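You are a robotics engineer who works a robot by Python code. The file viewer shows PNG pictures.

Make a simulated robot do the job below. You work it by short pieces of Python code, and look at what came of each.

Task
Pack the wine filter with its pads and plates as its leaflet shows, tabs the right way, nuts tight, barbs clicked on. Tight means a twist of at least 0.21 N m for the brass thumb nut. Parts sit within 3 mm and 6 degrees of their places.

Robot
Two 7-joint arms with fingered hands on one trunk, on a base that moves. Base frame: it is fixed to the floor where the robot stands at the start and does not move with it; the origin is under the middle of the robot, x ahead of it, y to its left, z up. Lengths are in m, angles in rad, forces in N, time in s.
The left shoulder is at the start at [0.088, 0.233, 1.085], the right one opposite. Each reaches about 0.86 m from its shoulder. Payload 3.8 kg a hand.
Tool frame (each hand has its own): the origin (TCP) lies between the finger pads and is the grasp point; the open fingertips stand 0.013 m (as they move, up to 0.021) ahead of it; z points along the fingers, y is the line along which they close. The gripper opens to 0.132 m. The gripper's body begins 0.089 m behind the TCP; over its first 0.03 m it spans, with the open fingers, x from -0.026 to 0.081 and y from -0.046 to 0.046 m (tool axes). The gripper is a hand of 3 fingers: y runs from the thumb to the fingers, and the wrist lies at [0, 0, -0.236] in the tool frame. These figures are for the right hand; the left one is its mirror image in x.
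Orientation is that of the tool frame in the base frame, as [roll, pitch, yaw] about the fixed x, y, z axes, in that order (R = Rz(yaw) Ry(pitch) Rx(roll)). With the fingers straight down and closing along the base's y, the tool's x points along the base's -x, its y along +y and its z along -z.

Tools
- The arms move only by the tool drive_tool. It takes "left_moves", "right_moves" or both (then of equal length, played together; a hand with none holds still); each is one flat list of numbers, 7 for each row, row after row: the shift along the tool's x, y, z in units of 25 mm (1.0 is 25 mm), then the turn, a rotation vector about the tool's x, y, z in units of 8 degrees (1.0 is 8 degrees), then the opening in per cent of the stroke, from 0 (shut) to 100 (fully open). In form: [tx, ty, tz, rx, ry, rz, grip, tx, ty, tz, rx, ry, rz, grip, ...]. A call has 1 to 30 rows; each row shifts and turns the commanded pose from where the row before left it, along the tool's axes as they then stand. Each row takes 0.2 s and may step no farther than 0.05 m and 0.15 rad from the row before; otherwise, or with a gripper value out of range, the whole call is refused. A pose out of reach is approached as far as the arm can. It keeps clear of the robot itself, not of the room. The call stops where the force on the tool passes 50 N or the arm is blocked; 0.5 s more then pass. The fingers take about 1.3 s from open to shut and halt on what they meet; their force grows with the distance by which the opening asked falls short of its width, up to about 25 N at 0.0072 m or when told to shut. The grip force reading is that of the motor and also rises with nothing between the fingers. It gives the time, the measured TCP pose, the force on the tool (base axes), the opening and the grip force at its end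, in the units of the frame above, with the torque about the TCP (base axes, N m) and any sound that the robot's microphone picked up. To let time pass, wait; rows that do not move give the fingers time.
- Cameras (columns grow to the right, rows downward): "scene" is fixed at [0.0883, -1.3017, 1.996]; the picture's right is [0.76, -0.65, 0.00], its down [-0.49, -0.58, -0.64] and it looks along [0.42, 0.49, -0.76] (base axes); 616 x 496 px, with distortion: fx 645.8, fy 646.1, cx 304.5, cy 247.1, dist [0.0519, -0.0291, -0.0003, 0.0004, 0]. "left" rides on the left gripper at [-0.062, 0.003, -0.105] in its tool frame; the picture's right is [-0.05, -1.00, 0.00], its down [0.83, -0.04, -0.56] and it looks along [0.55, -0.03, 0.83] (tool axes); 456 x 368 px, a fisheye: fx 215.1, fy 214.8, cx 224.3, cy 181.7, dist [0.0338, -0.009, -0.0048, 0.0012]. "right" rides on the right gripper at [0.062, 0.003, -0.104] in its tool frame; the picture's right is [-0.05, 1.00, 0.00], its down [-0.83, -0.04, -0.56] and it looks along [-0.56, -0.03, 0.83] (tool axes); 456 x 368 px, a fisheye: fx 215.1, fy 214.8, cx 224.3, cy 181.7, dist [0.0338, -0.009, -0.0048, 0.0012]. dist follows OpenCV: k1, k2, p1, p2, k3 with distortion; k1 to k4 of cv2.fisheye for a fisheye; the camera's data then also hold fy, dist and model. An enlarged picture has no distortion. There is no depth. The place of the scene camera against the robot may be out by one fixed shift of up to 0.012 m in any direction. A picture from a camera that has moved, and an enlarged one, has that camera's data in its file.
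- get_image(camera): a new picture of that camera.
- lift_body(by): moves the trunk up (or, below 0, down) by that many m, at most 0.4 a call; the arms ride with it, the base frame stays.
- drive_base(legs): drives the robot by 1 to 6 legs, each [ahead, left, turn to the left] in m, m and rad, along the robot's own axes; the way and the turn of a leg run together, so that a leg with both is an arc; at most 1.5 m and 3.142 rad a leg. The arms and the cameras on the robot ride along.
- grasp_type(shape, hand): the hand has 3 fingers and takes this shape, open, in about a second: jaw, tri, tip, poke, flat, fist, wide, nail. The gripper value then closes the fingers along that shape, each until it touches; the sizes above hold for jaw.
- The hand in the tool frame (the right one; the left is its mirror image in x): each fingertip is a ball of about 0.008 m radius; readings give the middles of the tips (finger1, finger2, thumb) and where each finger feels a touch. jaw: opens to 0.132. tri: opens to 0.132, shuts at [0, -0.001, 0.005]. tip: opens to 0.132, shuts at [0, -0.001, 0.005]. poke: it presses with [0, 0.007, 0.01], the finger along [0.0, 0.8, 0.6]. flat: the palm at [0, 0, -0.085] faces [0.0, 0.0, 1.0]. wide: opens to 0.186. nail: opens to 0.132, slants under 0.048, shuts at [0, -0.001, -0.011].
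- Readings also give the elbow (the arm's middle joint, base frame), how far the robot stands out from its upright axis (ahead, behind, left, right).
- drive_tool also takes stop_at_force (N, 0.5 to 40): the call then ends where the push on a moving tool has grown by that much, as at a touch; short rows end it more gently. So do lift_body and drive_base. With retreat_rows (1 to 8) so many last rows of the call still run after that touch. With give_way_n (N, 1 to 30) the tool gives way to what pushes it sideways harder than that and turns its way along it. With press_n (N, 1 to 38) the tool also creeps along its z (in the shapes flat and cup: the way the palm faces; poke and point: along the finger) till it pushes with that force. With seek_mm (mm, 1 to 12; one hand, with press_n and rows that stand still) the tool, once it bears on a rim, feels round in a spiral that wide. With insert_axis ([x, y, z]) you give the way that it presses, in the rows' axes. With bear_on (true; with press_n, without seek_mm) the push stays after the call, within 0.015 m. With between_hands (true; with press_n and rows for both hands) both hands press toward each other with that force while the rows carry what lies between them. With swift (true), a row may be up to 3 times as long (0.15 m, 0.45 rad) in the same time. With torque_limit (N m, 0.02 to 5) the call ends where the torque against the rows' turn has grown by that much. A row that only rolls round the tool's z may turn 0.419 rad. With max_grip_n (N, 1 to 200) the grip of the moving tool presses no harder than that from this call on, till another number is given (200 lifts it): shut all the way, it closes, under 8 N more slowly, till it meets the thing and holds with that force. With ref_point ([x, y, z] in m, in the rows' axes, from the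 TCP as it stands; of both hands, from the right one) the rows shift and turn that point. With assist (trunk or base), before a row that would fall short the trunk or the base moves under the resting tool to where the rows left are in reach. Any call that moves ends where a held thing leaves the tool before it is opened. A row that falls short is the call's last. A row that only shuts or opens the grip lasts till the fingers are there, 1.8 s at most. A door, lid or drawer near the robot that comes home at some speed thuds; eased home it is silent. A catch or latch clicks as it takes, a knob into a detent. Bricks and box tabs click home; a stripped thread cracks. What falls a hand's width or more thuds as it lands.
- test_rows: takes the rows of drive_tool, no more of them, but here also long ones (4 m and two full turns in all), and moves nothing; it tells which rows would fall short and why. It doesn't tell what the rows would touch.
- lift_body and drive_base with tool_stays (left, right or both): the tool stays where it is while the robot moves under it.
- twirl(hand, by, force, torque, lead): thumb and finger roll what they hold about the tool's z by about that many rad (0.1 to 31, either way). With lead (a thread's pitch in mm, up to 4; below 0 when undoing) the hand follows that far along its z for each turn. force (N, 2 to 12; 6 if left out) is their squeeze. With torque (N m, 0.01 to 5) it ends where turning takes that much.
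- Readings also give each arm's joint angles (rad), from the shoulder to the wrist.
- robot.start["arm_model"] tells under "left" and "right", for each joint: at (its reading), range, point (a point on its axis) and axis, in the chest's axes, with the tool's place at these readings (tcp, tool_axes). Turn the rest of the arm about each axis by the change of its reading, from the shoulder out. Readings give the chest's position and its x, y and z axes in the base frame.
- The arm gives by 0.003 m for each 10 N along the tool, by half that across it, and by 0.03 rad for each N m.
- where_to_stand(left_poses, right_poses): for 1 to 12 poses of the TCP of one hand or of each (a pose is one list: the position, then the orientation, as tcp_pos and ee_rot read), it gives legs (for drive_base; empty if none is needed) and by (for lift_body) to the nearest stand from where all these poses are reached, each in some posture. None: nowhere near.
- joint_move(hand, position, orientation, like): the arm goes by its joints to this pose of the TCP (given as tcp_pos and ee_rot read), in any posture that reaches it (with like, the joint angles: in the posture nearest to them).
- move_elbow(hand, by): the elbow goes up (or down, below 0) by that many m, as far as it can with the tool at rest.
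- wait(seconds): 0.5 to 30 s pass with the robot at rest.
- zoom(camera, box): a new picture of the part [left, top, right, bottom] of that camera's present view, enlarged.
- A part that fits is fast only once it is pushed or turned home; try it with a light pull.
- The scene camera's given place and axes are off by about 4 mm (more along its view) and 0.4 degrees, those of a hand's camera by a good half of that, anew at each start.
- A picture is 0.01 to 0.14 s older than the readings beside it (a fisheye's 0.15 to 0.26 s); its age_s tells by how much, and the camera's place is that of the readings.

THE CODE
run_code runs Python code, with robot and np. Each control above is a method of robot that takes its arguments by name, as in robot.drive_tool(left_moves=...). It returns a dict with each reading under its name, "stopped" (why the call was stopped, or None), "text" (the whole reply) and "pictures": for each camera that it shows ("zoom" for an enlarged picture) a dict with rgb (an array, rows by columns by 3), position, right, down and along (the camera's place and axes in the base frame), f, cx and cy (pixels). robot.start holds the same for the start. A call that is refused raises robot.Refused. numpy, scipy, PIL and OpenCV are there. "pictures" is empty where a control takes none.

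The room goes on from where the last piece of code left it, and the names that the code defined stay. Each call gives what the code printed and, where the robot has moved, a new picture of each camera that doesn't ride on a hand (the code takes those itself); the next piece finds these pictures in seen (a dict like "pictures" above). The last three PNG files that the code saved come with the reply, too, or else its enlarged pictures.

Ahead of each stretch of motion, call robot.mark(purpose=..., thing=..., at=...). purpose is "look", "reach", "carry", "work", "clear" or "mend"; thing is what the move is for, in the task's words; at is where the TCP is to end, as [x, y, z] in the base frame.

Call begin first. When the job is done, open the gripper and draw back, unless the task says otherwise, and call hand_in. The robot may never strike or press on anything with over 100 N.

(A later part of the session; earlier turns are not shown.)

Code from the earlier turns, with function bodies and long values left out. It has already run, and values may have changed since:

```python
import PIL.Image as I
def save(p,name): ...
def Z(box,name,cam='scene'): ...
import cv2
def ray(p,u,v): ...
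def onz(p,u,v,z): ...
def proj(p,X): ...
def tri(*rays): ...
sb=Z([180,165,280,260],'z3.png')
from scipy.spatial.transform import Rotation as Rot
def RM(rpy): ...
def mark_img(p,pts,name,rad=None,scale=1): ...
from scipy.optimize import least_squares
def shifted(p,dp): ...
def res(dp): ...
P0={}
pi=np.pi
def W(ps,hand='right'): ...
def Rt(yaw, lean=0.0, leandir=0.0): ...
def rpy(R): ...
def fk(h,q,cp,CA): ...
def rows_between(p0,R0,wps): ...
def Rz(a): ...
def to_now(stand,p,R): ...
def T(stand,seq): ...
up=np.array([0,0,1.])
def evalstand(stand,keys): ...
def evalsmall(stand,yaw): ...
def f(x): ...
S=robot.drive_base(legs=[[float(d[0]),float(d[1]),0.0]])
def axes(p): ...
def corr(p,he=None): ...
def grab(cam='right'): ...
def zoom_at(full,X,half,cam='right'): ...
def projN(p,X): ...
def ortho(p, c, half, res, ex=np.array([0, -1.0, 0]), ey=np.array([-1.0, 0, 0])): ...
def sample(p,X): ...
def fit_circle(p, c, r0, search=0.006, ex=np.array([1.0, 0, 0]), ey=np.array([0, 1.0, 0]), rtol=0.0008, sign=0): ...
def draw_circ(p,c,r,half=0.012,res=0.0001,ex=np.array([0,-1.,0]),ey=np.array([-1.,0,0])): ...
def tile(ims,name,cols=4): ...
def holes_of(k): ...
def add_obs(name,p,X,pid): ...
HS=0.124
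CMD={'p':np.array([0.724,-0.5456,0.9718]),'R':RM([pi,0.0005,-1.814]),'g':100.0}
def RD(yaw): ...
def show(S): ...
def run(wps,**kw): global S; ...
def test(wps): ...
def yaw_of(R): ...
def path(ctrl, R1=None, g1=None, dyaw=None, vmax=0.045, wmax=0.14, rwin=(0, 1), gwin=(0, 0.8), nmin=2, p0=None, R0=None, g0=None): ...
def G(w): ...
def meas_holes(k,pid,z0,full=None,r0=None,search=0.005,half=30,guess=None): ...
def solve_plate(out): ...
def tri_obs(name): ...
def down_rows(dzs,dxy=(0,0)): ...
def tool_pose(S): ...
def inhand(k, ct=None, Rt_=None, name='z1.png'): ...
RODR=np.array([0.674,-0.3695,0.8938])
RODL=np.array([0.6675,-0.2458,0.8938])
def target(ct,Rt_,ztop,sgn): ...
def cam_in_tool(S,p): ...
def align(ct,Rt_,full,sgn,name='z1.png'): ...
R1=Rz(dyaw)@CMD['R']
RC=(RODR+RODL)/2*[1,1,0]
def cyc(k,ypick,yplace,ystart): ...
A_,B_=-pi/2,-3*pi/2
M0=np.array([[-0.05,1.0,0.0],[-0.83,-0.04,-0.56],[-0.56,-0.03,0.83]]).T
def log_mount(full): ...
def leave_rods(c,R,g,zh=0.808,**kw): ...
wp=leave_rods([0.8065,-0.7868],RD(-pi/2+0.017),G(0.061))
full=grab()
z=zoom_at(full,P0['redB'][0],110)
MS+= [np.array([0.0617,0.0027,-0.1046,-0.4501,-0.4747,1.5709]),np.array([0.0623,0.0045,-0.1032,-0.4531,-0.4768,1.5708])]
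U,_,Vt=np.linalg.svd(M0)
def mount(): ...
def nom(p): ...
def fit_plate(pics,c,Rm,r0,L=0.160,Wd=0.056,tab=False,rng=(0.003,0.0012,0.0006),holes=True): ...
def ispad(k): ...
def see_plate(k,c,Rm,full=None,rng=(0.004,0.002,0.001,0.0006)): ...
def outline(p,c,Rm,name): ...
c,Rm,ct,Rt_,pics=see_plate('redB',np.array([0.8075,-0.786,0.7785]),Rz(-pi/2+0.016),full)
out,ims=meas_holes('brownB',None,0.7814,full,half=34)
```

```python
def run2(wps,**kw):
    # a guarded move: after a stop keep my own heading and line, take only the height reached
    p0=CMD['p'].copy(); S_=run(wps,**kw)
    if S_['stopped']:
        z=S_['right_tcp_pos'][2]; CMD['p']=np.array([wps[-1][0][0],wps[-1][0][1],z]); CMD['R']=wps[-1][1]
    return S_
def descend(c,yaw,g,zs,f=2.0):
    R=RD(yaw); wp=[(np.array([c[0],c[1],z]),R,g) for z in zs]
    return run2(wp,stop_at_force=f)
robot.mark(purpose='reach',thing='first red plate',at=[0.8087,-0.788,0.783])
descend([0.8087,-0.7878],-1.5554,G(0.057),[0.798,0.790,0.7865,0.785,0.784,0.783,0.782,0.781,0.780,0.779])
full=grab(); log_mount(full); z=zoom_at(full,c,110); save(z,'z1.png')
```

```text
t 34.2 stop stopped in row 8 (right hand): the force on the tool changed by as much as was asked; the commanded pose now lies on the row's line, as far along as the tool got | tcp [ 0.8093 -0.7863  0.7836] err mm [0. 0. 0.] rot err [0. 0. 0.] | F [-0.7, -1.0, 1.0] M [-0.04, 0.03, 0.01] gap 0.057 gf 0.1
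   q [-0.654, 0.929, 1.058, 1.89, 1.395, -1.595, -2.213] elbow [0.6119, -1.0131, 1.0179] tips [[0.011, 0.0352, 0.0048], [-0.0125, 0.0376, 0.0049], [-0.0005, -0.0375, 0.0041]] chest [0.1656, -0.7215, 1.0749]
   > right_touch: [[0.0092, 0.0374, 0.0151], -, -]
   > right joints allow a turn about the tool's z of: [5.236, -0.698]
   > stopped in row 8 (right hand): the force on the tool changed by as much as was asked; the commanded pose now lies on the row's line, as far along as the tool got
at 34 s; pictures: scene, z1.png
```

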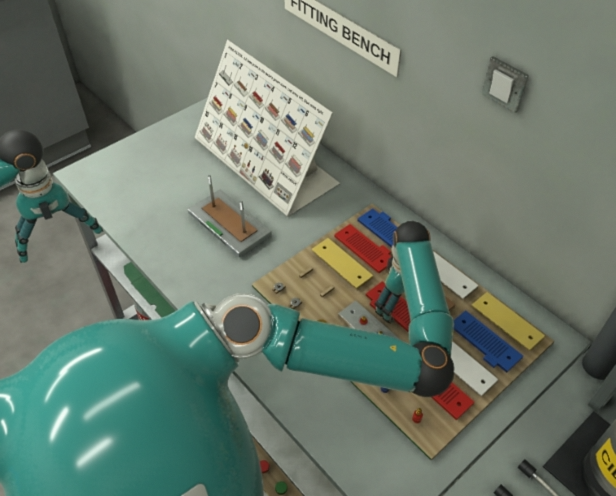

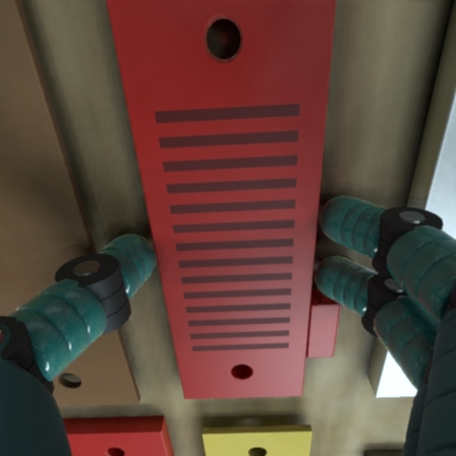

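```python
CMD['p'][2]=0.7826
run([(CMD['p'],CMD['R'],0.0)],max_grip_n=12)
full=grab(); log_mount(full)
c,Rm,ct,Rt_,pics=see_plate('redB',c,Rm,full); outline(pics[2],c,Rm,'z1.png')
```

```text
t 35.2 stop None | tcp [ 0.8093 -0.7864  0.7835] err mm [0.6 1.4 0.9] rot err [-0.002   0.0016  0.0024] | F [-0.7, 0.0, 1.4] M [-0.01, 0.02, -0.02] gap 0.0517 gf 12.0
   q [-0.654, 0.929, 1.058, 1.89, 1.395, -1.595, -2.213] elbow [0.6119, -1.0131, 1.0179] tips [[0.0118, 0.0334, 0.0049], [-0.0121, 0.0338, 0.0048], [0.0001, -0.0339, 0.0039]] chest [0.1657, -0.7215, 1.0749]
   > right_mean force: [-0.29, -0.14, 0.41]
   > right_touch: [[0.0122, 0.0284, 0.0043], [-0.0118, 0.0284, 0.0054], [-0.0001, -0.0278, 0.0042]]
   > right joints allow a turn about the tool's z of: [5.236, -0.698]
redB at [ 0.8082 -0.7869  0.7777] yaw -1.5573 | in tool mm [-0.89  0.53  4.91] rot [-0.0058 -0.0074  0.0019] fit 0.03 0.94 82
at 35 s; pictures: scene, z1.png
```

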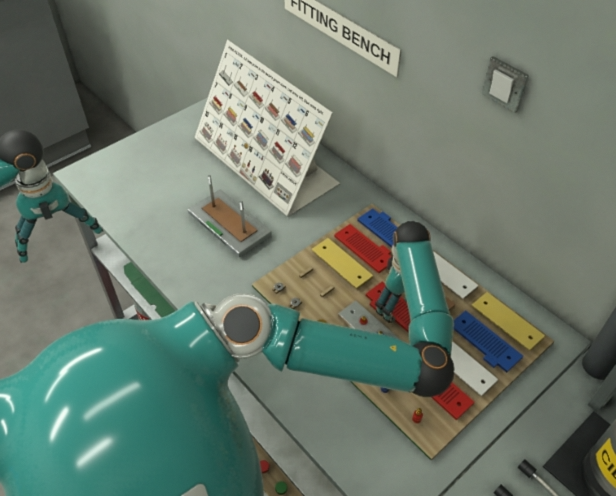

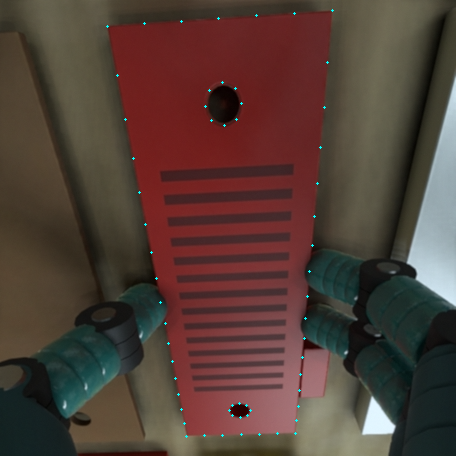

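```python
FL=np.diag([1.,-1,-1])
RODS={-1:{'c':np.array([0.6719,-0.3088]),'yaw':yaw_of(R1@Rot.from_rotvec([0.0016,-0.0021,-0.0023]).as_matrix()@FL)}}
RODZ=0.8932
print(RODS, 1.6233-pi)
def thick(k): return 0.004 if ispad(k) else 0.009
def hover_pose(k,ct,Rt_,sgn):
    TR=Rz(RODS[sgn]['yaw'])@Rt_.T; cc=np.r_[RODS[sgn]['c'],RODZ+0.006+thick(k)]
    return cc-TR@ct,TR
def carry(k,ct,Rt_,sgn,**kw):
    tpc,TRc=hover_pose(k,ct,Rt_,sgn); p=CMD['p']
    via=np.array([0.69+0.15*(p[0]-0.69),min(-0.49,p[1]+0.09),0.925])
    return path([p+up*0.075,via,tpc+[0,-0.02,0.014],tpc],TRc,rwin=(0.12,0.85),**kw)
def check_hover(k,ct,Rt_,sgn,name='z1.png'):
    full=grab(); log_mount(full)
    c,Rm,ct,Rt_,pics=see_plate(k,CMD['p']+CMD['R']@ct,CMD['R']@Rt_,full,rng=(0.003,0.0012,0.0006))
    hn=c+Rm[:,0]*HS/2-Rm[:,2]*thick(k)
    z=nom(zoom_at(nom(full),hn,26))
    hb,rh,eh,gh=fit_circle(z,hn,0.005 if ispad(k) else 0.0047,0.001,rtol=0.0004)
    cc,r,e,g=fit_circle(z,[hn[0],hn[1],RODZ],0.003,0.002,rtol=0.0004)
    tile([draw_circ(z,hb,rh,0.008,0.00005),draw_circ(z,cc,r,0.008,0.00005)],name)
    dyaw=(RODS[sgn]['yaw']-yaw_of(Rm)+pi)%(2*pi)-pi
    dn=(cc-hb)*[1,1,0]
    print('hole',hb,round(rh*1000,2),round(gh,2),'vs model',np.round((hb-hn)*1000,2),'| rod',cc,round(r*1000,2),round(g,2),'| off mm',np.round(dn*1000,2),'dyaw',round(dyaw,4),'| rods centre seen',cc[:2]-Rz(RODS[sgn]['yaw'])[:2,0]*HS/2)
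    # turn about the near hole, then shift
    p=hb+Rz(dyaw)@(CMD['p']-hb)+dn
    return dict(p=p,R=Rz(dyaw)@CMD['R'],ct=ct,Rt=Rt_,g=g,gh=gh,off=np.linalg.norm(dn),r=r,rh=rh,full=full,seen=cc[:2]-Rz(RODS[sgn]['yaw'])[:2,0]*HS/2)
wp=carry('redB',ct,Rt_,-1)
print(len(wp),test(wp).split('\n')[0]); print(np.array([w[0] for w in wp]))
robot.mark(purpose='carry',thing='first red plate',at=[0.672,-0.309,0.81])
run(wp)
AL=check_hover('redB',ct,Rt_,-1); save(AL['full'],'r.png')
```

```text
{-1: {'c': array([ 0.6719, -0.3088]), 'yaw': np.float64(-1.51878177638351)}} -1.5182926535897932
16 every row is in reach
[[ 0.8087 -0.7878  0.7993]
 [ 0.8022 -0.782   0.8313]
 [ 0.7844 -0.7662  0.8656]
 [ 0.7595 -0.7439  0.8905]
 [ 0.7348 -0.7144  0.9065]
 [ 0.7163 -0.6787  0.9176]
 [ 0.706  -0.6385  0.9225]
 [ 0.6994 -0.5972  0.9247]
 [ 0.6942 -0.5557  0.9258]
 [ 0.6902 -0.5141  0.9261]
 [ 0.6862 -0.4724  0.9263]
 [ 0.6822 -0.4307  0.9262]
 [ 0.6783 -0.389   0.9256]
 [ 0.6747 -0.3474  0.9232]
 [ 0.6727 -0.3207  0.9188]
 [ 0.6725 -0.3096  0.9131]]
t 38.8 stop None | tcp [ 0.673  -0.3073  0.9151] err mm [0.5 2.3 2. ] rot err [-0.0005 -0.0019 -0.0041] | F [0.1, 0.1, -0.8] M [-0.01, 0.0, 0.0] gap 0.0514 gf 11.6
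   q [-0.836, 2.44, 1.199, 1.216, 2.011, -1.431, -1.578] elbow [0.6549, -0.6012, 1.1813] tips [[0.0118, 0.0334, 0.0049], [-0.0121, 0.0338, 0.0048], [0.0001, -0.0339, 0.0039]] chest [0.1652, -0.7193, 1.074]
   > right_touch: [[0.0117, 0.0284, 0.0052], [-0.0119, 0.0276, 0.0047], [-0.0002, -0.0276, 0.0048]]
   > right joints allow a turn about the tool's z of: [4.712, -1.396]
redB at [ 0.6721 -0.3087  0.9083] yaw -1.5184 | in tool mm [-1.01  0.37  4.85] rot [-0.0072 -0.0059  0.0015] fit 0.028 0.95 82
hole [ 0.6758 -0.3709  0.8994] 4.84 0.7 vs model [ 0.51 -0.29  0.  ] | rod [ 0.6739 -0.3704  0.8932] 2.89 1.0 | off mm [-1.93  0.51 -0.  ] dyaw -0.0004 | rods centre seen [ 0.6707 -0.3085]
at 39 s; pictures: scene, z1.png, r.png
```

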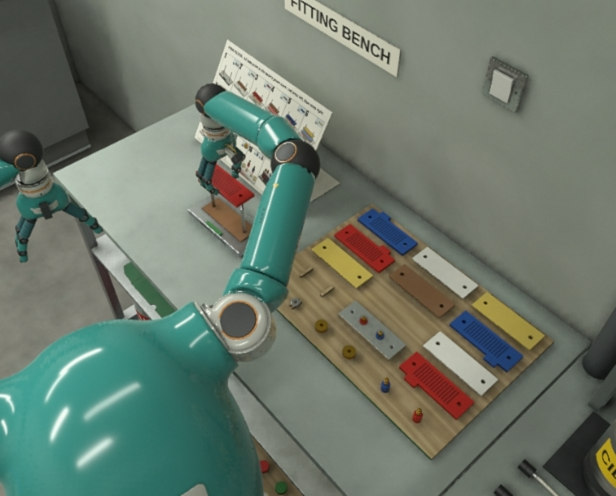

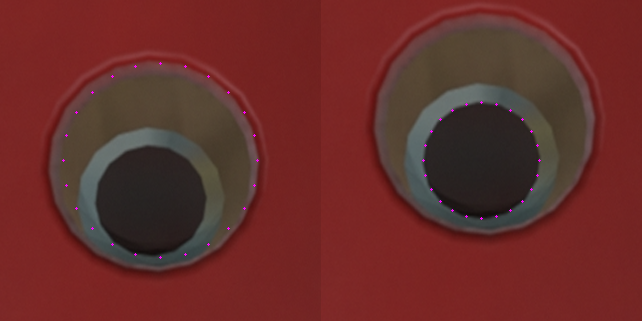

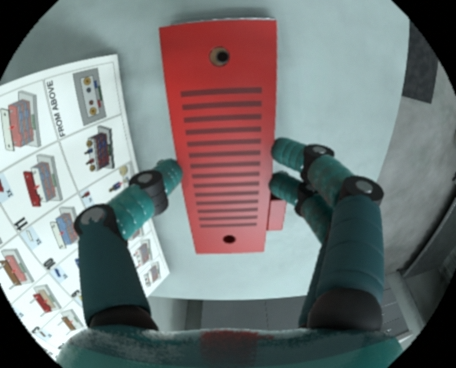

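```python
def check_hover(k,ct,Rt_,sgn,name='z1.png'):
    full=grab(); log_mount(full)
    c,Rm,ct,Rt_,pics=see_plate(k,CMD['p']+CMD['R']@ct,CMD['R']@Rt_,full,rng=(0.003,0.0012,0.0006))
    hn=c+Rm[:,0]*HS/2-Rm[:,2]*thick(k)
    z=nom(zoom_at(nom(full),hn,26))
    hb,rh,eh,gh=fit_circle(z,hn,0.0051,0.0007,rtol=0.0003)
    if np.linalg.norm(hb-hn)>0.0007 or gh<0.6: hb=hn
    hb=(hb+hn)/2
    cc,r,e,g=fit_circle(z,[hn[0],hn[1],RODZ],0.003,0.002,rtol=0.0004)
    tile([draw_circ(z,hb,rh,0.008,0.00005),draw_circ(z,cc,r,0.008,0.00005)],name)
    e1=Rot.from_matrix(RM(S['right_ee_rot'])@CMD['R'].T).as_rotvec()[2]; e2=Rot.from_matrix(axes(full)@axes(nom(full)).T).as_rotvec()[2]
    dyaw=(RODS[sgn]['yaw']-yaw_of(Rm)-0.8*(e1+e2)/2+pi)%(2*pi)-pi
    dn=(cc-hb)*[1,1,0]; seen=cc[:2]-Rz(RODS[sgn]['yaw'])[:2,0]*HS/2
    print('hole',round(rh*1000,2),round(gh,2),'vs model',np.round((hb-hn)*2000,2),'| rod',round(r*1000,2),round(g,2),'| off mm',np.round(dn*1000,2),'yaw errs',round(e1,4),round(e2,4),'dyaw',round(dyaw,4),'| rods centre seen',seen)
    p=hb+Rz(dyaw)@(CMD['p']-hb)+dn
    return dict(p=p,R=Rz(dyaw)@CMD['R'],ct=ct,Rt=Rt_,g=g,gh=gh,off=np.linalg.norm(dn),r=r,rh=rh,full=full,seen=seen)
def slide(AL,zend,f=5):
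    p=AL['p'];z0=p[2]
    zs=[z0-0.002,z0-0.004,z0-0.0065,z0-0.009,z0-0.013]
    z=zs[-1]
    while z-0.02>zend+0.004: z-=0.02; zs.append(z)
    zs+=[zend+0.004,zend+0.0015,zend]
    zs=[z for i,z in enumerate(zs) if i==0 or z<min(zs[:i])]
    return run2([(np.array([p[0],p[1],z]),AL['R'],0.0) for z in zs],stop_at_force=f)
AL=check_hover('redB',ct,Rt_,-1)
robot.mark(purpose='carry',thing='first red plate',at=[0.671,-0.309,0.808])
slide(AL,0.8072)
full=grab(); save(full,'r.png'); Z([400,50,456,130],'z2.png','left');
```

```text
redB at [ 0.6721 -0.3087  0.9082] yaw -1.5185 | in tool mm [-1.03  0.37  4.88] rot [-0.0072 -0.0055  0.0016] fit 0.028 0.95 82
hole 5.2 1.0 vs model [0.22 0.06 0.  ] | rod 2.89 1.0 | off mm [-1.54  0.2  -0.  ] yaw errs -0.0041 -0.0026 dyaw 0.0024 | rods centre seen [ 0.6706 -0.3084]
t 44.1 stop None | tcp [ 0.6707 -0.3092  0.8069] err mm [-0.1  0.2 -0.3] rot err [ 0.0005 -0.0018  0.0016] | F [0.0, -0.5, -0.5] M [0.01, 0.02, 0.05] gap 0.0514 gf 12.2
   q [-1.018, 2.494, 1.138, 1.248, 2.009, -1.176, -1.571] elbow [0.6565, -0.59, 1.1486] tips [[0.0123, 0.033, 0.0046], [-0.0125, 0.0328, 0.0053], [0.0001, -0.0339, 0.0039]] chest [0.1653, -0.7194, 1.074]
   > right_touch: [[0.012, 0.0286, 0.0049], [-0.0117, 0.0275, 0.0052], [-0.0001, -0.0275, 0.0056]]
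   > right joints allow a turn about the tool's z of: [4.538, -1.396]
at 44 s; pictures: scene, z1.png, r.png, z2.png
```

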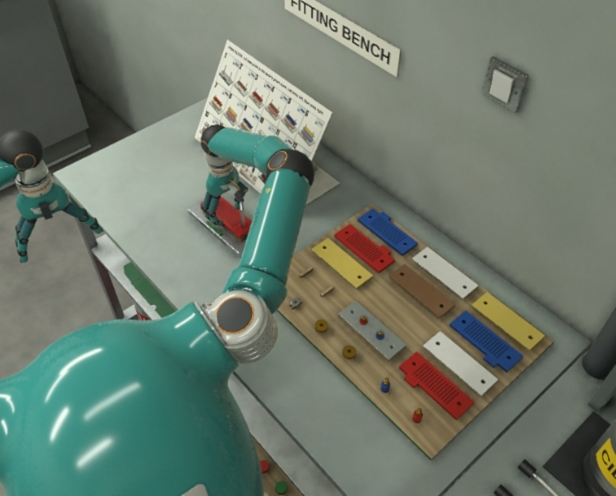

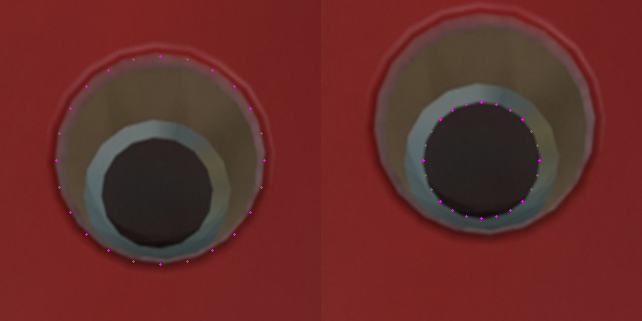

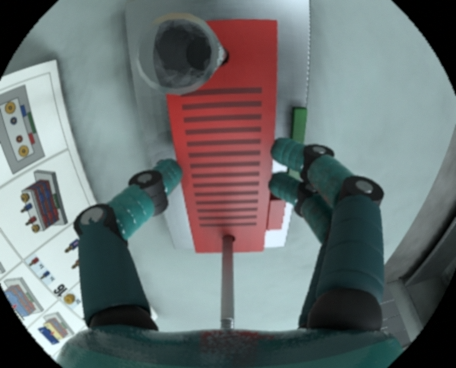

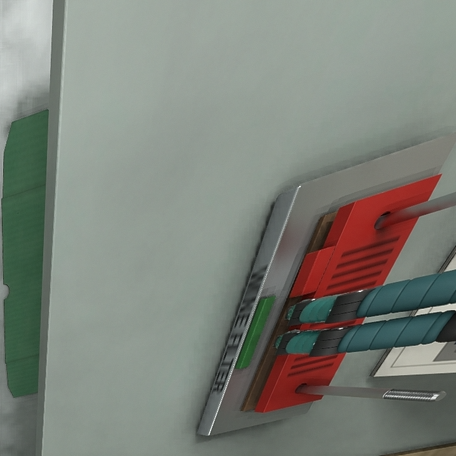

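```python
def release(thing,g=0.064):
    robot.mark(purpose='clear',thing=thing,at=[float(x) for x in CMD['p']])
    run([(CMD['p'],CMD['R'],G(g))])
def approach(k,sgn,thing,g=0.063,**kw):
    c=P0[k][0]+np.array([0.0012,-0.001,0]); yaw=sgn*pi/2+0.017
    wp=leave_rods(c,RD(yaw),G(g),**kw); t=test(wp).split('\n')[0]; assert 'every' in t,t
    robot.mark(purpose='reach',thing=thing,at=[float(c[0]),float(c[1]),0.784])
    run(wp)
    full=grab(); log_mount(full)
    r=see_plate(k,np.array([c[0],c[1],0.7805 if ispad(k) else 0.777]),Rz(yaw),full); outline(r[4][2],r[0],r[1],'z1.png')
    return r
release('first red plate')
Z([400,50,456,130],'z2.png','left');
c,Rm,ct,Rt_,pics=approach('brownB',-1,'second brown pad')
```

```text
t 45.2 stop None | tcp [ 0.6706 -0.3092  0.8073] err mm [-0.2  0.2  0.1] rot err [ 0.0005 -0.0018  0.0016] | F [0.3, 0.2, -0.4] M [0.01, -0.01, -0.01] gap 0.0628 gf 0.1
   q [-1.018, 2.494, 1.138, 1.248, 2.009, -1.176, -1.571] elbow [0.6565, -0.59, 1.1486] tips [[0.0123, 0.0392, 0.0055], [-0.0111, 0.0391, 0.0049], [0.0004, -0.0417, 0.0037]] chest [0.1652, -0.7194, 1.074]
   > right_mean force: [0.05, 0.05, -0.22]
   > right joints allow a turn about the tool's z of: [4.538, -1.396]
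t 48.8 stop None | tcp [ 0.8873 -0.7852  0.8074] err mm [ 1.9  0.4 -0.6] rot err [ 0.0011 -0.0036 -0.0002] | F [0.1, 0.5, 0.0] M [0.01, 0.0, 0.0] gap 0.0631 gf 0.0
   q [-0.726, 1.157, 1.038, 1.541, 1.546, -1.484, -2.377] elbow [0.6513, -0.9717, 1.0709] tips [[0.0123, 0.0392, 0.0055], [-0.0117, 0.0399, 0.0052], [0.0004, -0.0417, 0.0037]] chest [0.1652, -0.7216, 1.0784]
   > right joints allow a turn about the tool's z of: [5.411, -0.524]
brownB at [ 0.8846 -0.785   0.7801] yaw -1.554 | in tool mm [-0.61  0.75 27.9 ] rot [-0.009  -0.0024  0.0002] fit 0.035 0.93 122
at 49 s; pictures: scene, z2.png, z1.png
```

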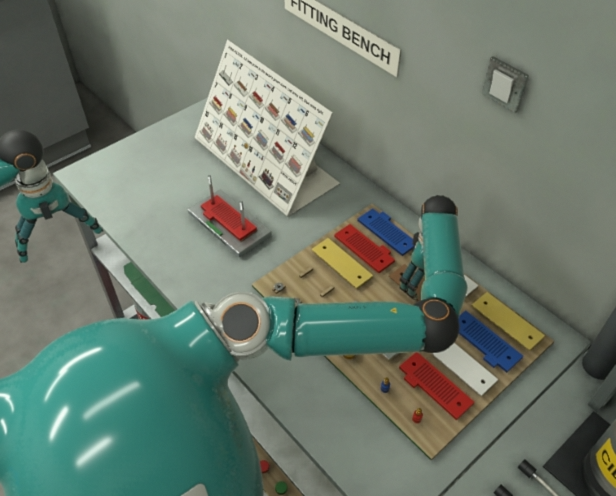

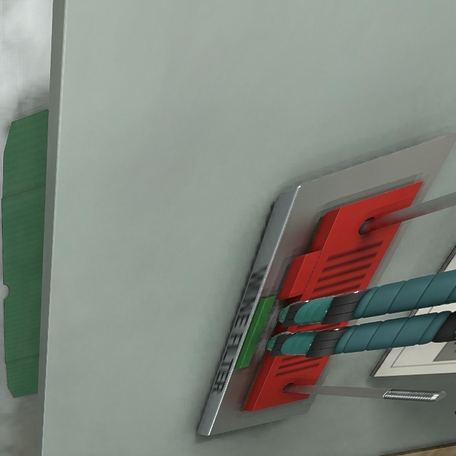

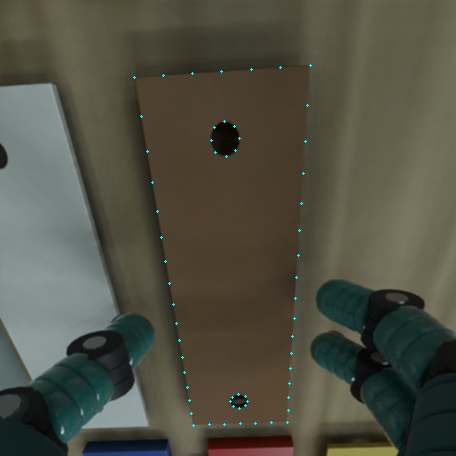

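```python
def grip(k,c,Rm,g=0.060):
    yaw=yaw_of(Rm); cc=c+RD(yaw)[:,1]*0.0004
    if ispad(k):
        ze=c[2]+0.0036; descend(cc,yaw,G(g),[0.798,0.790,ze+0.003,ze+0.001,ze],f=2.5)
    else:
        descend(cc,yaw,G(g),[0.798,0.790,0.7865,0.785,0.784,0.783,0.782,0.781,0.780,0.779],f=2.2)
        assert S['stopped'] and S['right_tcp_pos'][2]<0.7862, 'touch not as expected'
        CMD['p'][2]-=0.001
    assert CMD['p'][2]<0.7862
    run([(CMD['p'],CMD['R'],0.0)],max_grip_n=10 if ispad(k) else (12 if k!='top' else 18))
    full=grab(); log_mount(full)
    c,Rm,ct,Rt_,pics=see_plate(k,c,Rm,full); outline(pics[2],c,Rm,'z2.png')
    tilt=np.linalg.norm(Rot.from_matrix(Rt_@FL).as_rotvec()[:2])
    assert 0.048<S['right_finger_gap']<0.055 and tilt<0.06 and abs(ct[1])<0.003,'grip not as expected'
    return ct,Rt_
def to_rods(k,ct,Rt_,sgn,thing,**kw):
    wp=carry(k,ct,Rt_,sgn,**kw); t=test(wp).split('\n')[0]; assert 'every' in t,t
    robot.mark(purpose='carry',thing=thing,at=[0.671,-0.309,round(max(0.808,STACK+thick(k)+float(ct[2])),3)])
    run(wp); assert S['stopped'] is None
    return check_hover(k,ct,Rt_,sgn)
STACK=0.782+0.004+0.009
RODS[-1]['c']=np.array([0.6712,-0.3086])
ct,Rt_=grip('brownB',c,Rm)
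AL=to_rods('brownB',ct,Rt_,-1,'second brown pad')
```

```text
t 50.6 stop None | tcp [ 0.8838 -0.7846  0.7841] err mm [-0.4  0.4  0.4] rot err [ 0.0011 -0.0056  0.    ] | F [0.4, 0.1, 0.7] M [-0.02, 0.0, 0.0] gap 0.059 gf 0.1
   q [-0.693, 1.15, 0.97, 1.539, 1.524, -1.44, -2.374] elbow [0.6532, -0.9758, 1.0606] tips [[0.0121, 0.0369, 0.0043], [-0.0125, 0.0367, 0.0049], [-0.0007, -0.0388, 0.0042]] chest [0.1652, -0.7216, 1.0784]
   > right joints allow a turn about the tool's z of: [5.411, -0.524]
t 51.7 stop None | tcp [ 0.8837 -0.7847  0.7841] err mm [-0.5  0.3  0.4] rot err [ 0.0011 -0.0036  0.    ] | F [0.4, 0.0, 0.4] M [0.01, 0.01, 0.04] gap 0.0509 gf 10.1
   q [-0.693, 1.148, 0.97, 1.539, 1.524, -1.44, -2.372] elbow [0.6532, -0.9758, 1.0606] tips [[0.0127, 0.0338, 0.0052], [-0.0117, 0.0341, 0.0054], [-0.0008, -0.033, 0.004]] chest [0.1652, -0.7216, 1.0784]
   > right_mean force: [0.09, 0.2, 0.06]
   > right_touch: [[0.0109, 0.0281, 0.0057], [-0.0123, 0.0279, 0.0046], [0.0002, -0.0277, 0.0043]]
   > right joints allow a turn about the tool's z of: [5.411, -0.524]
brownB at [ 0.8833 -0.7854  0.7802] yaw -1.5548 | in tool mm [0.34 0.95 3.49] rot [-0.0022 -0.0039  0.0008] fit 0.036 0.92 122
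t 55.3 stop None | tcp [ 0.6718 -0.3084  0.9057] err mm [-0.3 -0.2 -1. ] rot err [-0.0042  0.0014 -0.003 ] | F [0.3, -0.8, 0.3] M [0.0, -0.06, 0.0] gap 0.0509 gf 9.9
   q [-0.866, 2.438, 1.211, 1.22, 2.007, -1.415, -1.58] elbow [0.6584, -0.604, 1.1746] tips [[0.0127, 0.0338, 0.0052], [-0.0117, 0.0341, 0.0054], [-0.0008, -0.033, 0.004]] chest [0.1647, -0.7205, 1.0737]
   > right_touch: [[0.0107, 0.0282, 0.0056], [-0.012, 0.0278, 0.0054], [-0.0011, -0.028, 0.0041]]
   > right joints allow a turn about the tool's z of: [4.712, -1.396]
brownB at [ 0.6717 -0.3085  0.9036] yaw -1.5182 | in tool mm [0.23 0.4  3.08] rot [-0.0096 -0.0019  0.0002] fit 0.056 0.92 122
hole 5.01 1.0 vs model [-0.   -0.07  0.  ] | rod 2.96 0.92 | off mm [-1.84  1.88 -0.  ] yaw errs -0.003 -0.0015 dyaw 0.0012 | rods centre seen [ 0.6699 -0.3066]
at 55 s; pictures: scene, z2.png, z1.png
```

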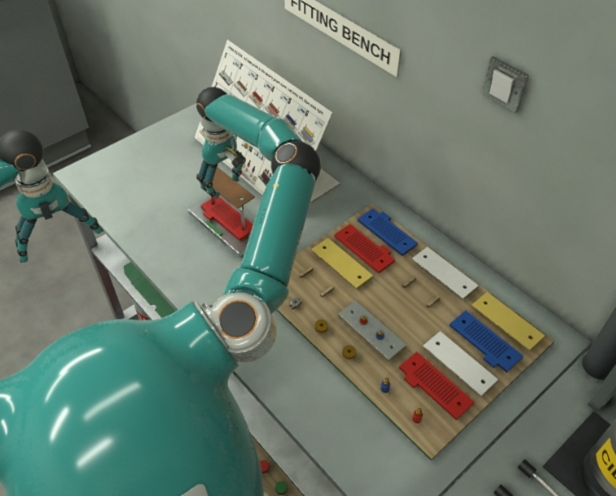

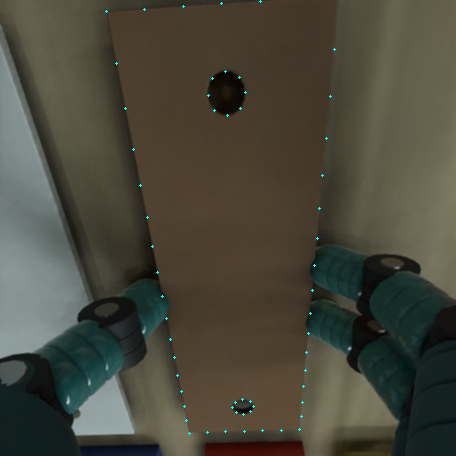

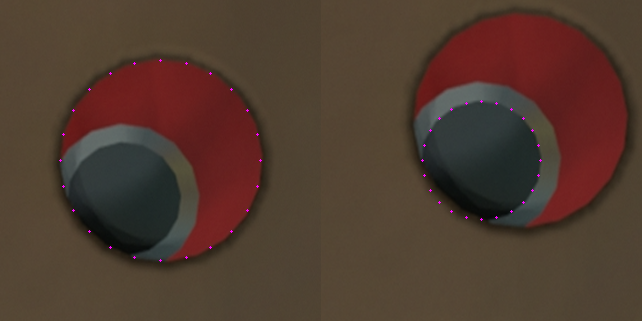

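```python
sb2=Z([180,165,280,260],'z1.png')
def shift_between(a,b,box):
    x0,y0,x1,y1=box
    A=cv2.cvtColor(np.asarray(a['rgb']).astype('uint8'),cv2.COLOR_RGB2GRAY);B=cv2.cvtColor(np.asarray(b['rgb']).astype('uint8'),cv2.COLOR_RGB2GRAY)
    m=cv2.matchTemplate(B[y0-15:y1+15,x0-15:x1+15],A[y0:y1,x0:x1],cv2.TM_CCOEFF_NORMED); _,v,_,l=cv2.minMaxLoc(m); return l[0]-15,l[1]-15,round(v,2)
print(shift_between(sb,sb2,(75,215,125,275)),shift_between(sb,sb2,(150,290,290,420)),shift_between(sb,sb2,(330,440,380,484)))
```

```text
(0, 0, 0.99) (0, 0, 0.71) (0, 0, 0.81)
at 55 s; pictures: z1.png
```

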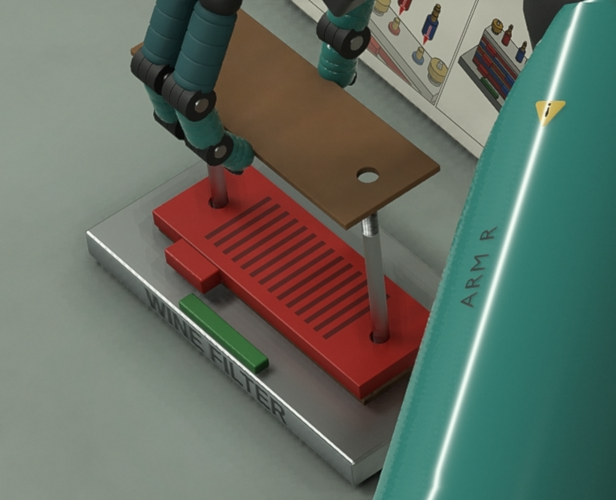

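```python
def put(k,AL,thing):
    global STACK
    zt=STACK+thick(k)+AL['ct'][2]; zend=max(0.8072,zt+0.0008)
    slide(AL,zend)
    full=grab(); save(full,'r.png')
    z=S['right_tcp_pos'][2]
    c,Rm,ct,Rt_,pics=see_plate(k,CMD['p']+CMD['R']@AL['ct'],CMD['R']@AL['Rt'],full,rng=(0.003,0.0012,0.0006))
    tilt=np.linalg.norm(Rot.from_matrix(Rt_@FL).as_rotvec()[:2])
    assert z<zend+0.004 and tilt<0.06 and S['right_finger_gap']>0.046,'stopped early'
    STACK+=thick(k)
put('brownB',AL,'second brown pad')
sb2=Z([180,165,280,260],'z1.png')
```

```text
t 60.6 stop None | tcp [ 0.6707 -0.306   0.8075] err mm [0.5 0.3 0.3] rot err [-0.0021 -0.0005 -0.0042] | F [-0.2, -1.4, 0.9] M [-0.04, 0.0, -0.03] gap 0.051 gf 9.9
   q [-1.033, 2.498, 1.157, 1.229, 2.011, -1.185, -1.574] elbow [0.6567, -0.5863, 1.146] tips [[0.0127, 0.0338, 0.0052], [-0.0117, 0.0341, 0.0054], [-0.0008, -0.033, 0.004]] chest [0.1647, -0.7207, 1.0737]
   > right_touch: [[0.012, 0.0279, 0.0045], [-0.0117, 0.0278, 0.0051], [0.0002, -0.0284, 0.003]]
   > right joints allow a turn about the tool's z of: [4.538, -1.396]
brownB at [ 0.6699 -0.307   0.8041] yaw -1.5176 | in tool mm [0.62 0.38 3.1 ] rot [-0.0127  0.0169  0.0008] fit 0.082 0.8 122
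at 61 s; pictures: scene, r.png, z1.png
```

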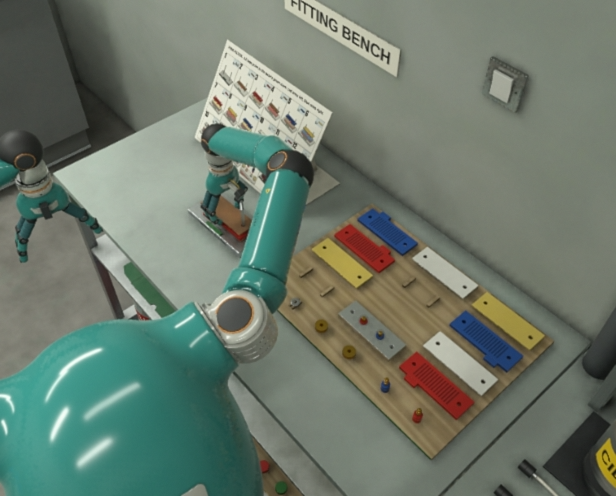

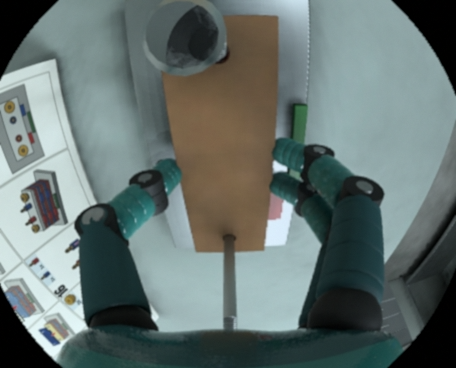

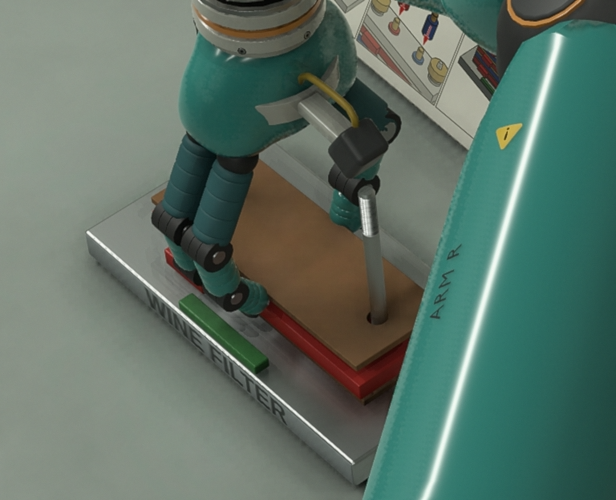

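```python
RODS[-1]['c']=np.array([0.6706,-0.3078])
release('second brown pad')
c,Rm,ct,Rt_,pics=approach('bluA',-1,'first blue plate')
sb2=Z([180,165,280,260],'z2.png')
```

```text
t 61.6 stop None | tcp [ 0.6707 -0.3057  0.8076] err mm [0.5 0.6 0.4] rot err [-0.0022  0.0015 -0.0032] | F [-0.5, -0.1, -0.6] M [0.04, -0.03, 0.0] gap 0.0625 gf 0.0
   q [-1.033, 2.499, 1.157, 1.229, 2.011, -1.185, -1.574] elbow [0.6567, -0.5863, 1.146] tips [[0.0112, 0.0392, 0.0051], [-0.0124, 0.039, 0.0044], [-0.0003, -0.041, 0.0045]] chest [0.1647, -0.7206, 1.0737]
   > right_mean force: [-0.16, -0.55, -0.16]
   > right joints allow a turn about the tool's z of: [4.538, -1.396]
t 64.9 stop None | tcp [ 0.9553 -0.6011  0.8076] err mm [-1.3 -0.  -0.4] rot err [ 0.004   0.0027 -0.0022] | F [0.1, 0.0, 0.0] M [-0.05, -0.01, -0.04] gap 0.0632 gf 0.0
   q [-1.061, 1.998, 0.693, 0.906, 2.402, -1.136, -2.548] elbow [0.7136, -0.7476, 1.1496] tips [[0.0117, 0.0399, 0.0047], [-0.0122, 0.04, 0.0057], [-0.0003, -0.041, 0.0045]] chest [0.1655, -0.7212, 1.0783]
   > right joints allow a turn about the tool's z of: [5.585, -0.349]
bluA at [ 0.9601 -0.5972  0.7772] yaw -1.5549 | in tool mm [-3.8  -3.56 30.78] rot [0.0079 0.0091 0.0011] fit 0.033 0.84 82
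at 65 s; pictures: scene, z1.png, z2.png
```

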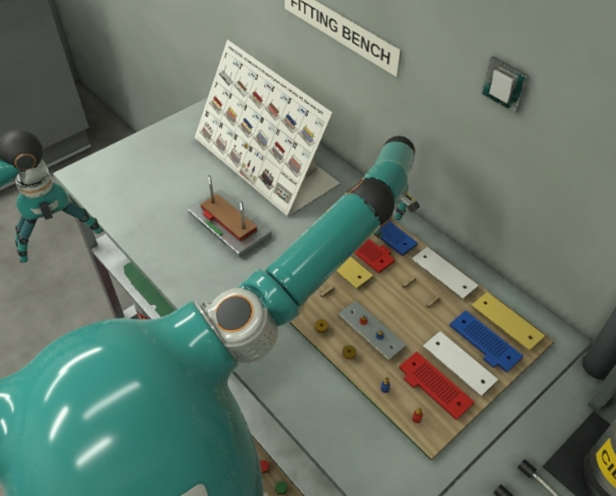

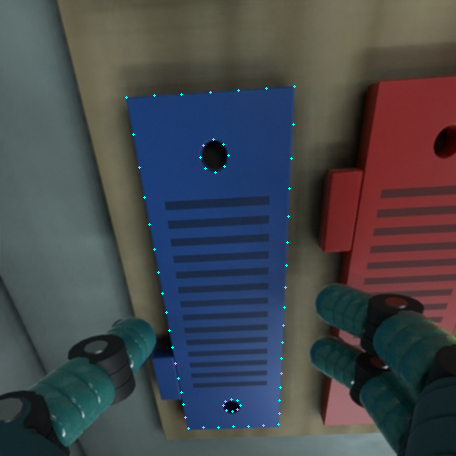

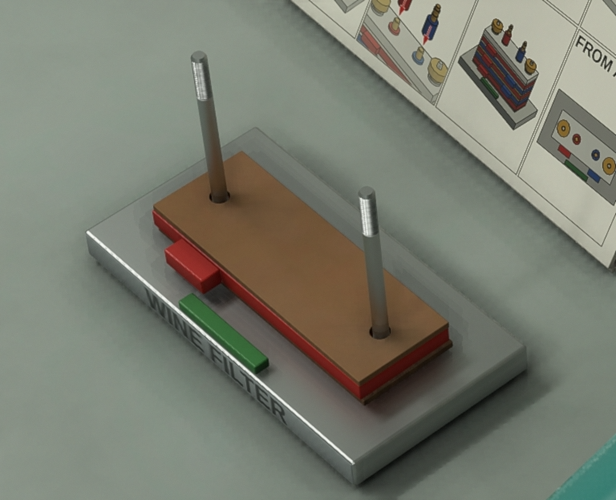

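```python
RODS[1]={'c':RODS[-1]['c'].copy(),'yaw':RODS[-1]['yaw']+pi}
ct,Rt_=grip('bluA',c,Rm,g=0.059)
tpc,TRc=hover_pose('bluA',ct,Rt_,1); dy=(yaw_of(TRc)-yaw_of(CMD['R']))%(2*pi)-2*pi; print(dy)
p=CMD['p']
wp=path([p+up*0.09,[0.76,-0.54,0.925],tpc+[0,-0.03,0.014],tpc],TRc,dyaw=dy,rwin=(0.07,0.93),wmax=0.149)
print(len(wp),test(wp).split('\n')[0]); print(np.array([np.r_[w[0],yaw_of(w[1])] for w in wp]))
```

```text
t 67.4 stop stopped in row 9 (right hand): the force on the tool changed by as much as was asked; the commanded pose now lies on the row's line, as far along as the tool got | tcp [ 0.9591 -0.5952  0.7843] err mm [0. 0. 0.] rot err [0. 0. 0.] | F [0.0, -0.2, -0.1] M [-0.01, 0.0, 0.01] gap 0.0594 gf 0.0
   q [-1.168, 2.115, 0.565, 0.815, 2.669, -1.072, -2.663] elbow [0.7103, -0.7126, 1.1399] tips [[0.012, 0.0386, 0.0046], [-0.0126, 0.0382, 0.0051], [0.0003, -0.0386, 0.0038]] chest [0.1654, -0.7211, 1.0782]
   > right_touch: [-, [-0.0096, 0.0382, 0.0134], -]
   > right joints allow a turn about the tool's z of: [5.585, -0.349]
   > stopped in row 9 (right hand): the force on the tool changed by as much as was asked; the commanded pose now lies on the row's line, as far along as the tool got
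t 68.5 stop None | tcp [ 0.959  -0.5952  0.7843] err mm [-0.7  2.   1. ] rot err [ 0.002   0.0026 -0.0011] | F [-0.7, -0.4, -0.3] M [-0.03, 0.05, 0.04] gap 0.0513 gf 12.3
   q [-1.168, 2.115, 0.565, 0.815, 2.669, -1.072, -2.663] elbow [0.7103, -0.7126, 1.1399] tips [[0.0119, 0.0339, 0.0047], [-0.0123, 0.0338, 0.0046], [-0.0004, -0.0338, 0.0034]] chest [0.1654, -0.7211, 1.0782]
   > right_mean force: [-0.29, -0.46, 0.51]
   > right_touch: [[0.0119, 0.0287, 0.0058], [-0.0108, 0.0285, 0.0065], [0.0002, -0.0276, 0.0038]]
   > right joints allow a turn about the tool's z of: [5.585, -0.349]
bluA at [ 0.9587 -0.5995  0.7786] yaw -1.5558 | in tool mm [2.3  1.02 4.75] rot [-0.0053 -0.0016  0.0009] fit 0.028 0.9 82
-3.1045369449615636
27 every row is in reach
[[ 0.9597 -0.5972  0.7915 -1.5549]
 [ 0.9596 -0.5972  0.8079 -1.5549]
 [ 0.9545 -0.5957  0.8275 -1.618 ]
 [ 0.9448 -0.5929  0.8453 -1.7615]
 [ 0.9327 -0.5895  0.8614 -1.9051]
 [ 0.9172 -0.585   0.874  -2.0486]
 [ 0.9001 -0.5801  0.8841 -2.1921]
 [ 0.882  -0.575   0.892  -2.3357]
 [ 0.8633 -0.5696  0.8983 -2.4792]
 [ 0.8443 -0.5637  0.9031 -2.6227]
 [ 0.8258 -0.5563  0.9077 -2.7663]
 [ 0.8078 -0.5474  0.9118 -2.9098]
 [ 0.7906 -0.537   0.9156 -3.0534]
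 [ 0.7744 -0.5251  0.9189  3.0863]
 [ 0.76   -0.5108  0.9214  2.9428]
 [ 0.747  -0.4951  0.9233  2.7992]
 [ 0.7353 -0.4783  0.9247  2.6557]
 [ 0.7252 -0.4606  0.9255  2.5122]
 [ 0.7159 -0.4423  0.926   2.3686]
 [ 0.7075 -0.4237  0.926   2.2251]
 [ 0.6994 -0.4049  0.9258  2.0815]
 [ 0.6916 -0.386   0.9253  1.938 ]
 [ 0.6841 -0.3669  0.9242  1.7945]
 [ 0.6774 -0.3477  0.9223  1.6509]
 [ 0.6717 -0.3282  0.9193  1.6237]
 [ 0.6697 -0.3157  0.9155  1.6237]
 [ 0.6697 -0.3102  0.9129  1.6237]]
at 69 s; pictures: scene, z2.png
```

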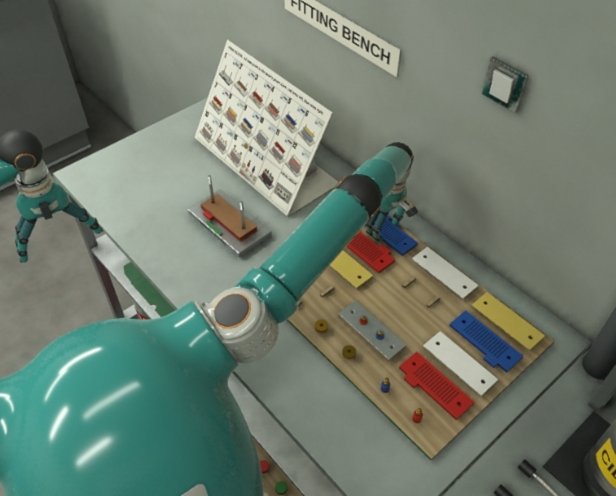

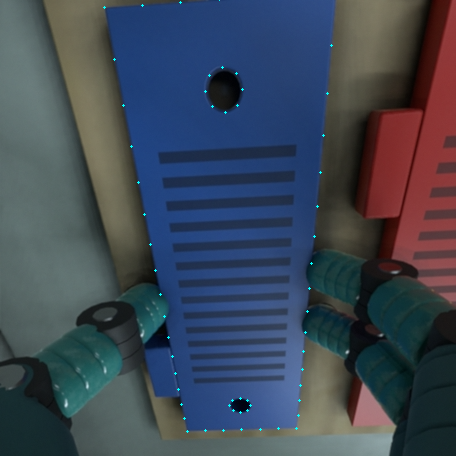

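```python
robot.mark(purpose='carry',thing='first blue plate',at=[0.670,-0.310,0.813])
run(wp)
AL=check_hover('bluA',ct,Rt_,1); save(AL['full'],'r.png')
sb2=Z([180,165,280,260],'z2.png')
```

```text
t 74.5 stop None | tcp [ 0.6693 -0.3103  0.9136] err mm [-0.4 -0.1  0.7] rot err [0.0004 0.0003 0.0033] | F [0.8, 0.1, 0.0] M [0.0, -0.04, -0.04] gap 0.0509 gf 11.8
   q [-0.778, 2.443, 1.086, 1.244, 2.075, -1.372, 1.55] elbow [0.6557, -0.6059, 1.1931] tips [[0.0119, 0.0339, 0.0047], [-0.0123, 0.0338, 0.0046], [-0.0004, -0.0338, 0.0034]] chest [0.1659, -0.72, 1.0788]
   > right_touch: [[0.0109, 0.0281, 0.0054], [-0.0116, 0.0283, 0.0052], [0.0001, -0.028, 0.0054]]
   > right joints allow a turn about the tool's z of: [1.571, -4.538]
bluA at [ 0.6705 -0.3078  0.9079] yaw 1.6232 | in tool mm [2.31 0.89 5.03] rot [-0.0102 -0.0072  0.0006] fit 0.033 0.99 82
hole 5.17 1.0 vs model [-0.24  0.22  0.  ] | rod 3.11 0.73 | off mm [ 1.83  1.46 -0.  ] yaw errs 0.0033 0.0023 dyaw -0.0026 | rods centre seen [ 0.6722 -0.3063]
at 75 s; pictures: scene, z1.png, r.png, z2.png
```

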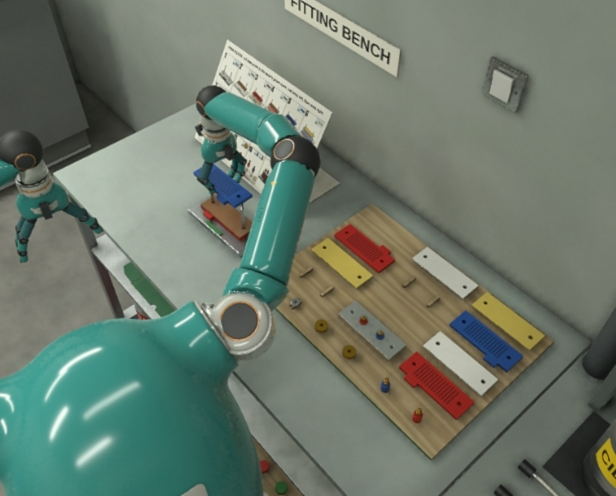

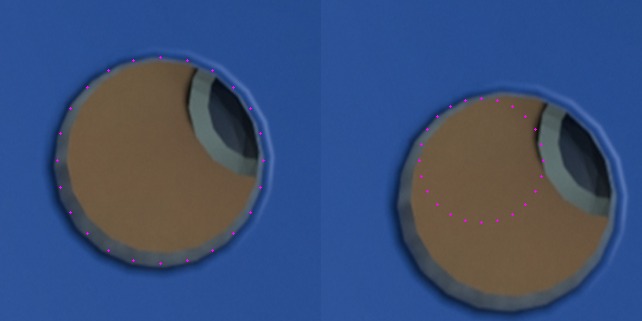

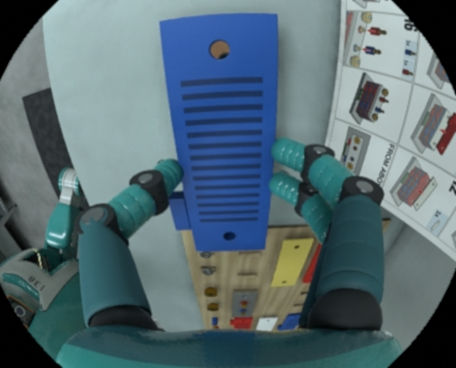

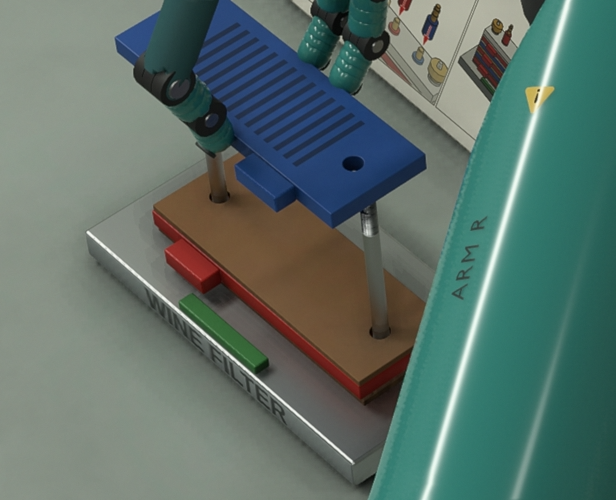

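```python
cc_=CMD['p']+CMD['R']@AL['ct'];Rm=CMD['R']@AL['Rt'];hn=cc_+Rm[:,0]*HS/2-Rm[:,2]*0.009
z=nom(zoom_at(nom(AL['full']),hn,26))
base=np.array([hn[0]+0.00183,hn[1]+0.00146,RODZ])
pts=np.array([(558,135),(565,108),(609,198),(580,183),(563,158)],float)
so=least_squares(lambda q:np.hypot(pts[:,0]-q[0],pts[:,1]-q[1])-60,[617,138]);print(so.x,so.fun)
rod=base+np.array([-(so.x[1]-160),-(so.x[0]-481),0])*0.00005
tile([draw_circ(z,rod,0.003,0.008,0.00005)],'z2.png')
dn=(rod-hn)*[1,1,0];print(dn)
RODS[1]['c']=RODS[1]['c']+dn[:2]
p=hn+Rz(-0.0015)@(CMD['p']-hn)+dn
run(path([p-up*0.002],Rz(-0.0015)@CMD['R']))
AL=check_hover('bluA',AL['ct'],AL['Rt'],1)
```

```text
[618.2839 137.4847] [ 0.3351  0.8976  1.2233 -0.5248 -1.0323]
[ 0.003  -0.0054 -0.    ]
t 75.2 stop None | tcp [ 0.6731 -0.3167  0.9099] err mm [ 0.5 -1.1 -1. ] rot err [ 0.0015 -0.0017  0.0018] | F [0.5, 0.3, -1.3] M [-0.04, -0.02, 0.03] gap 0.0509 gf 11.7
   q [-0.777, 2.424, 1.08, 1.264, 2.068, -1.367, 1.55] elbow [0.6587, -0.6104, 1.1933] tips [[0.0119, 0.0339, 0.0047], [-0.0123, 0.0338, 0.0046], [-0.0004, -0.0338, 0.0034]] chest [0.1659, -0.7199, 1.0788]
   > right_touch: [[0.0111, 0.0277, 0.0055], [-0.0118, 0.0281, 0.004], [0.0003, -0.0271, 0.0053]]
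   > right joints allow a turn about the tool's z of: [1.396, -4.538]
bluA at [ 0.6733 -0.3132  0.9059] yaw 1.6217 | in tool mm [2.32 0.87 5.  ] rot [-0.0122 -0.0074  0.0006] fit 0.033 1.0 82
hole 5.24 0.89 vs model [-0.42 -0.01  0.  ] | rod 2.95 1.0 | off mm [-0.51 -0.59 -0.  ] yaw errs 0.0018 0.0028 dyaw -0.0007 | rods centre seen [ 0.6727 -0.3138]
at 75 s; pictures: scene, z2.png, z1.png
```

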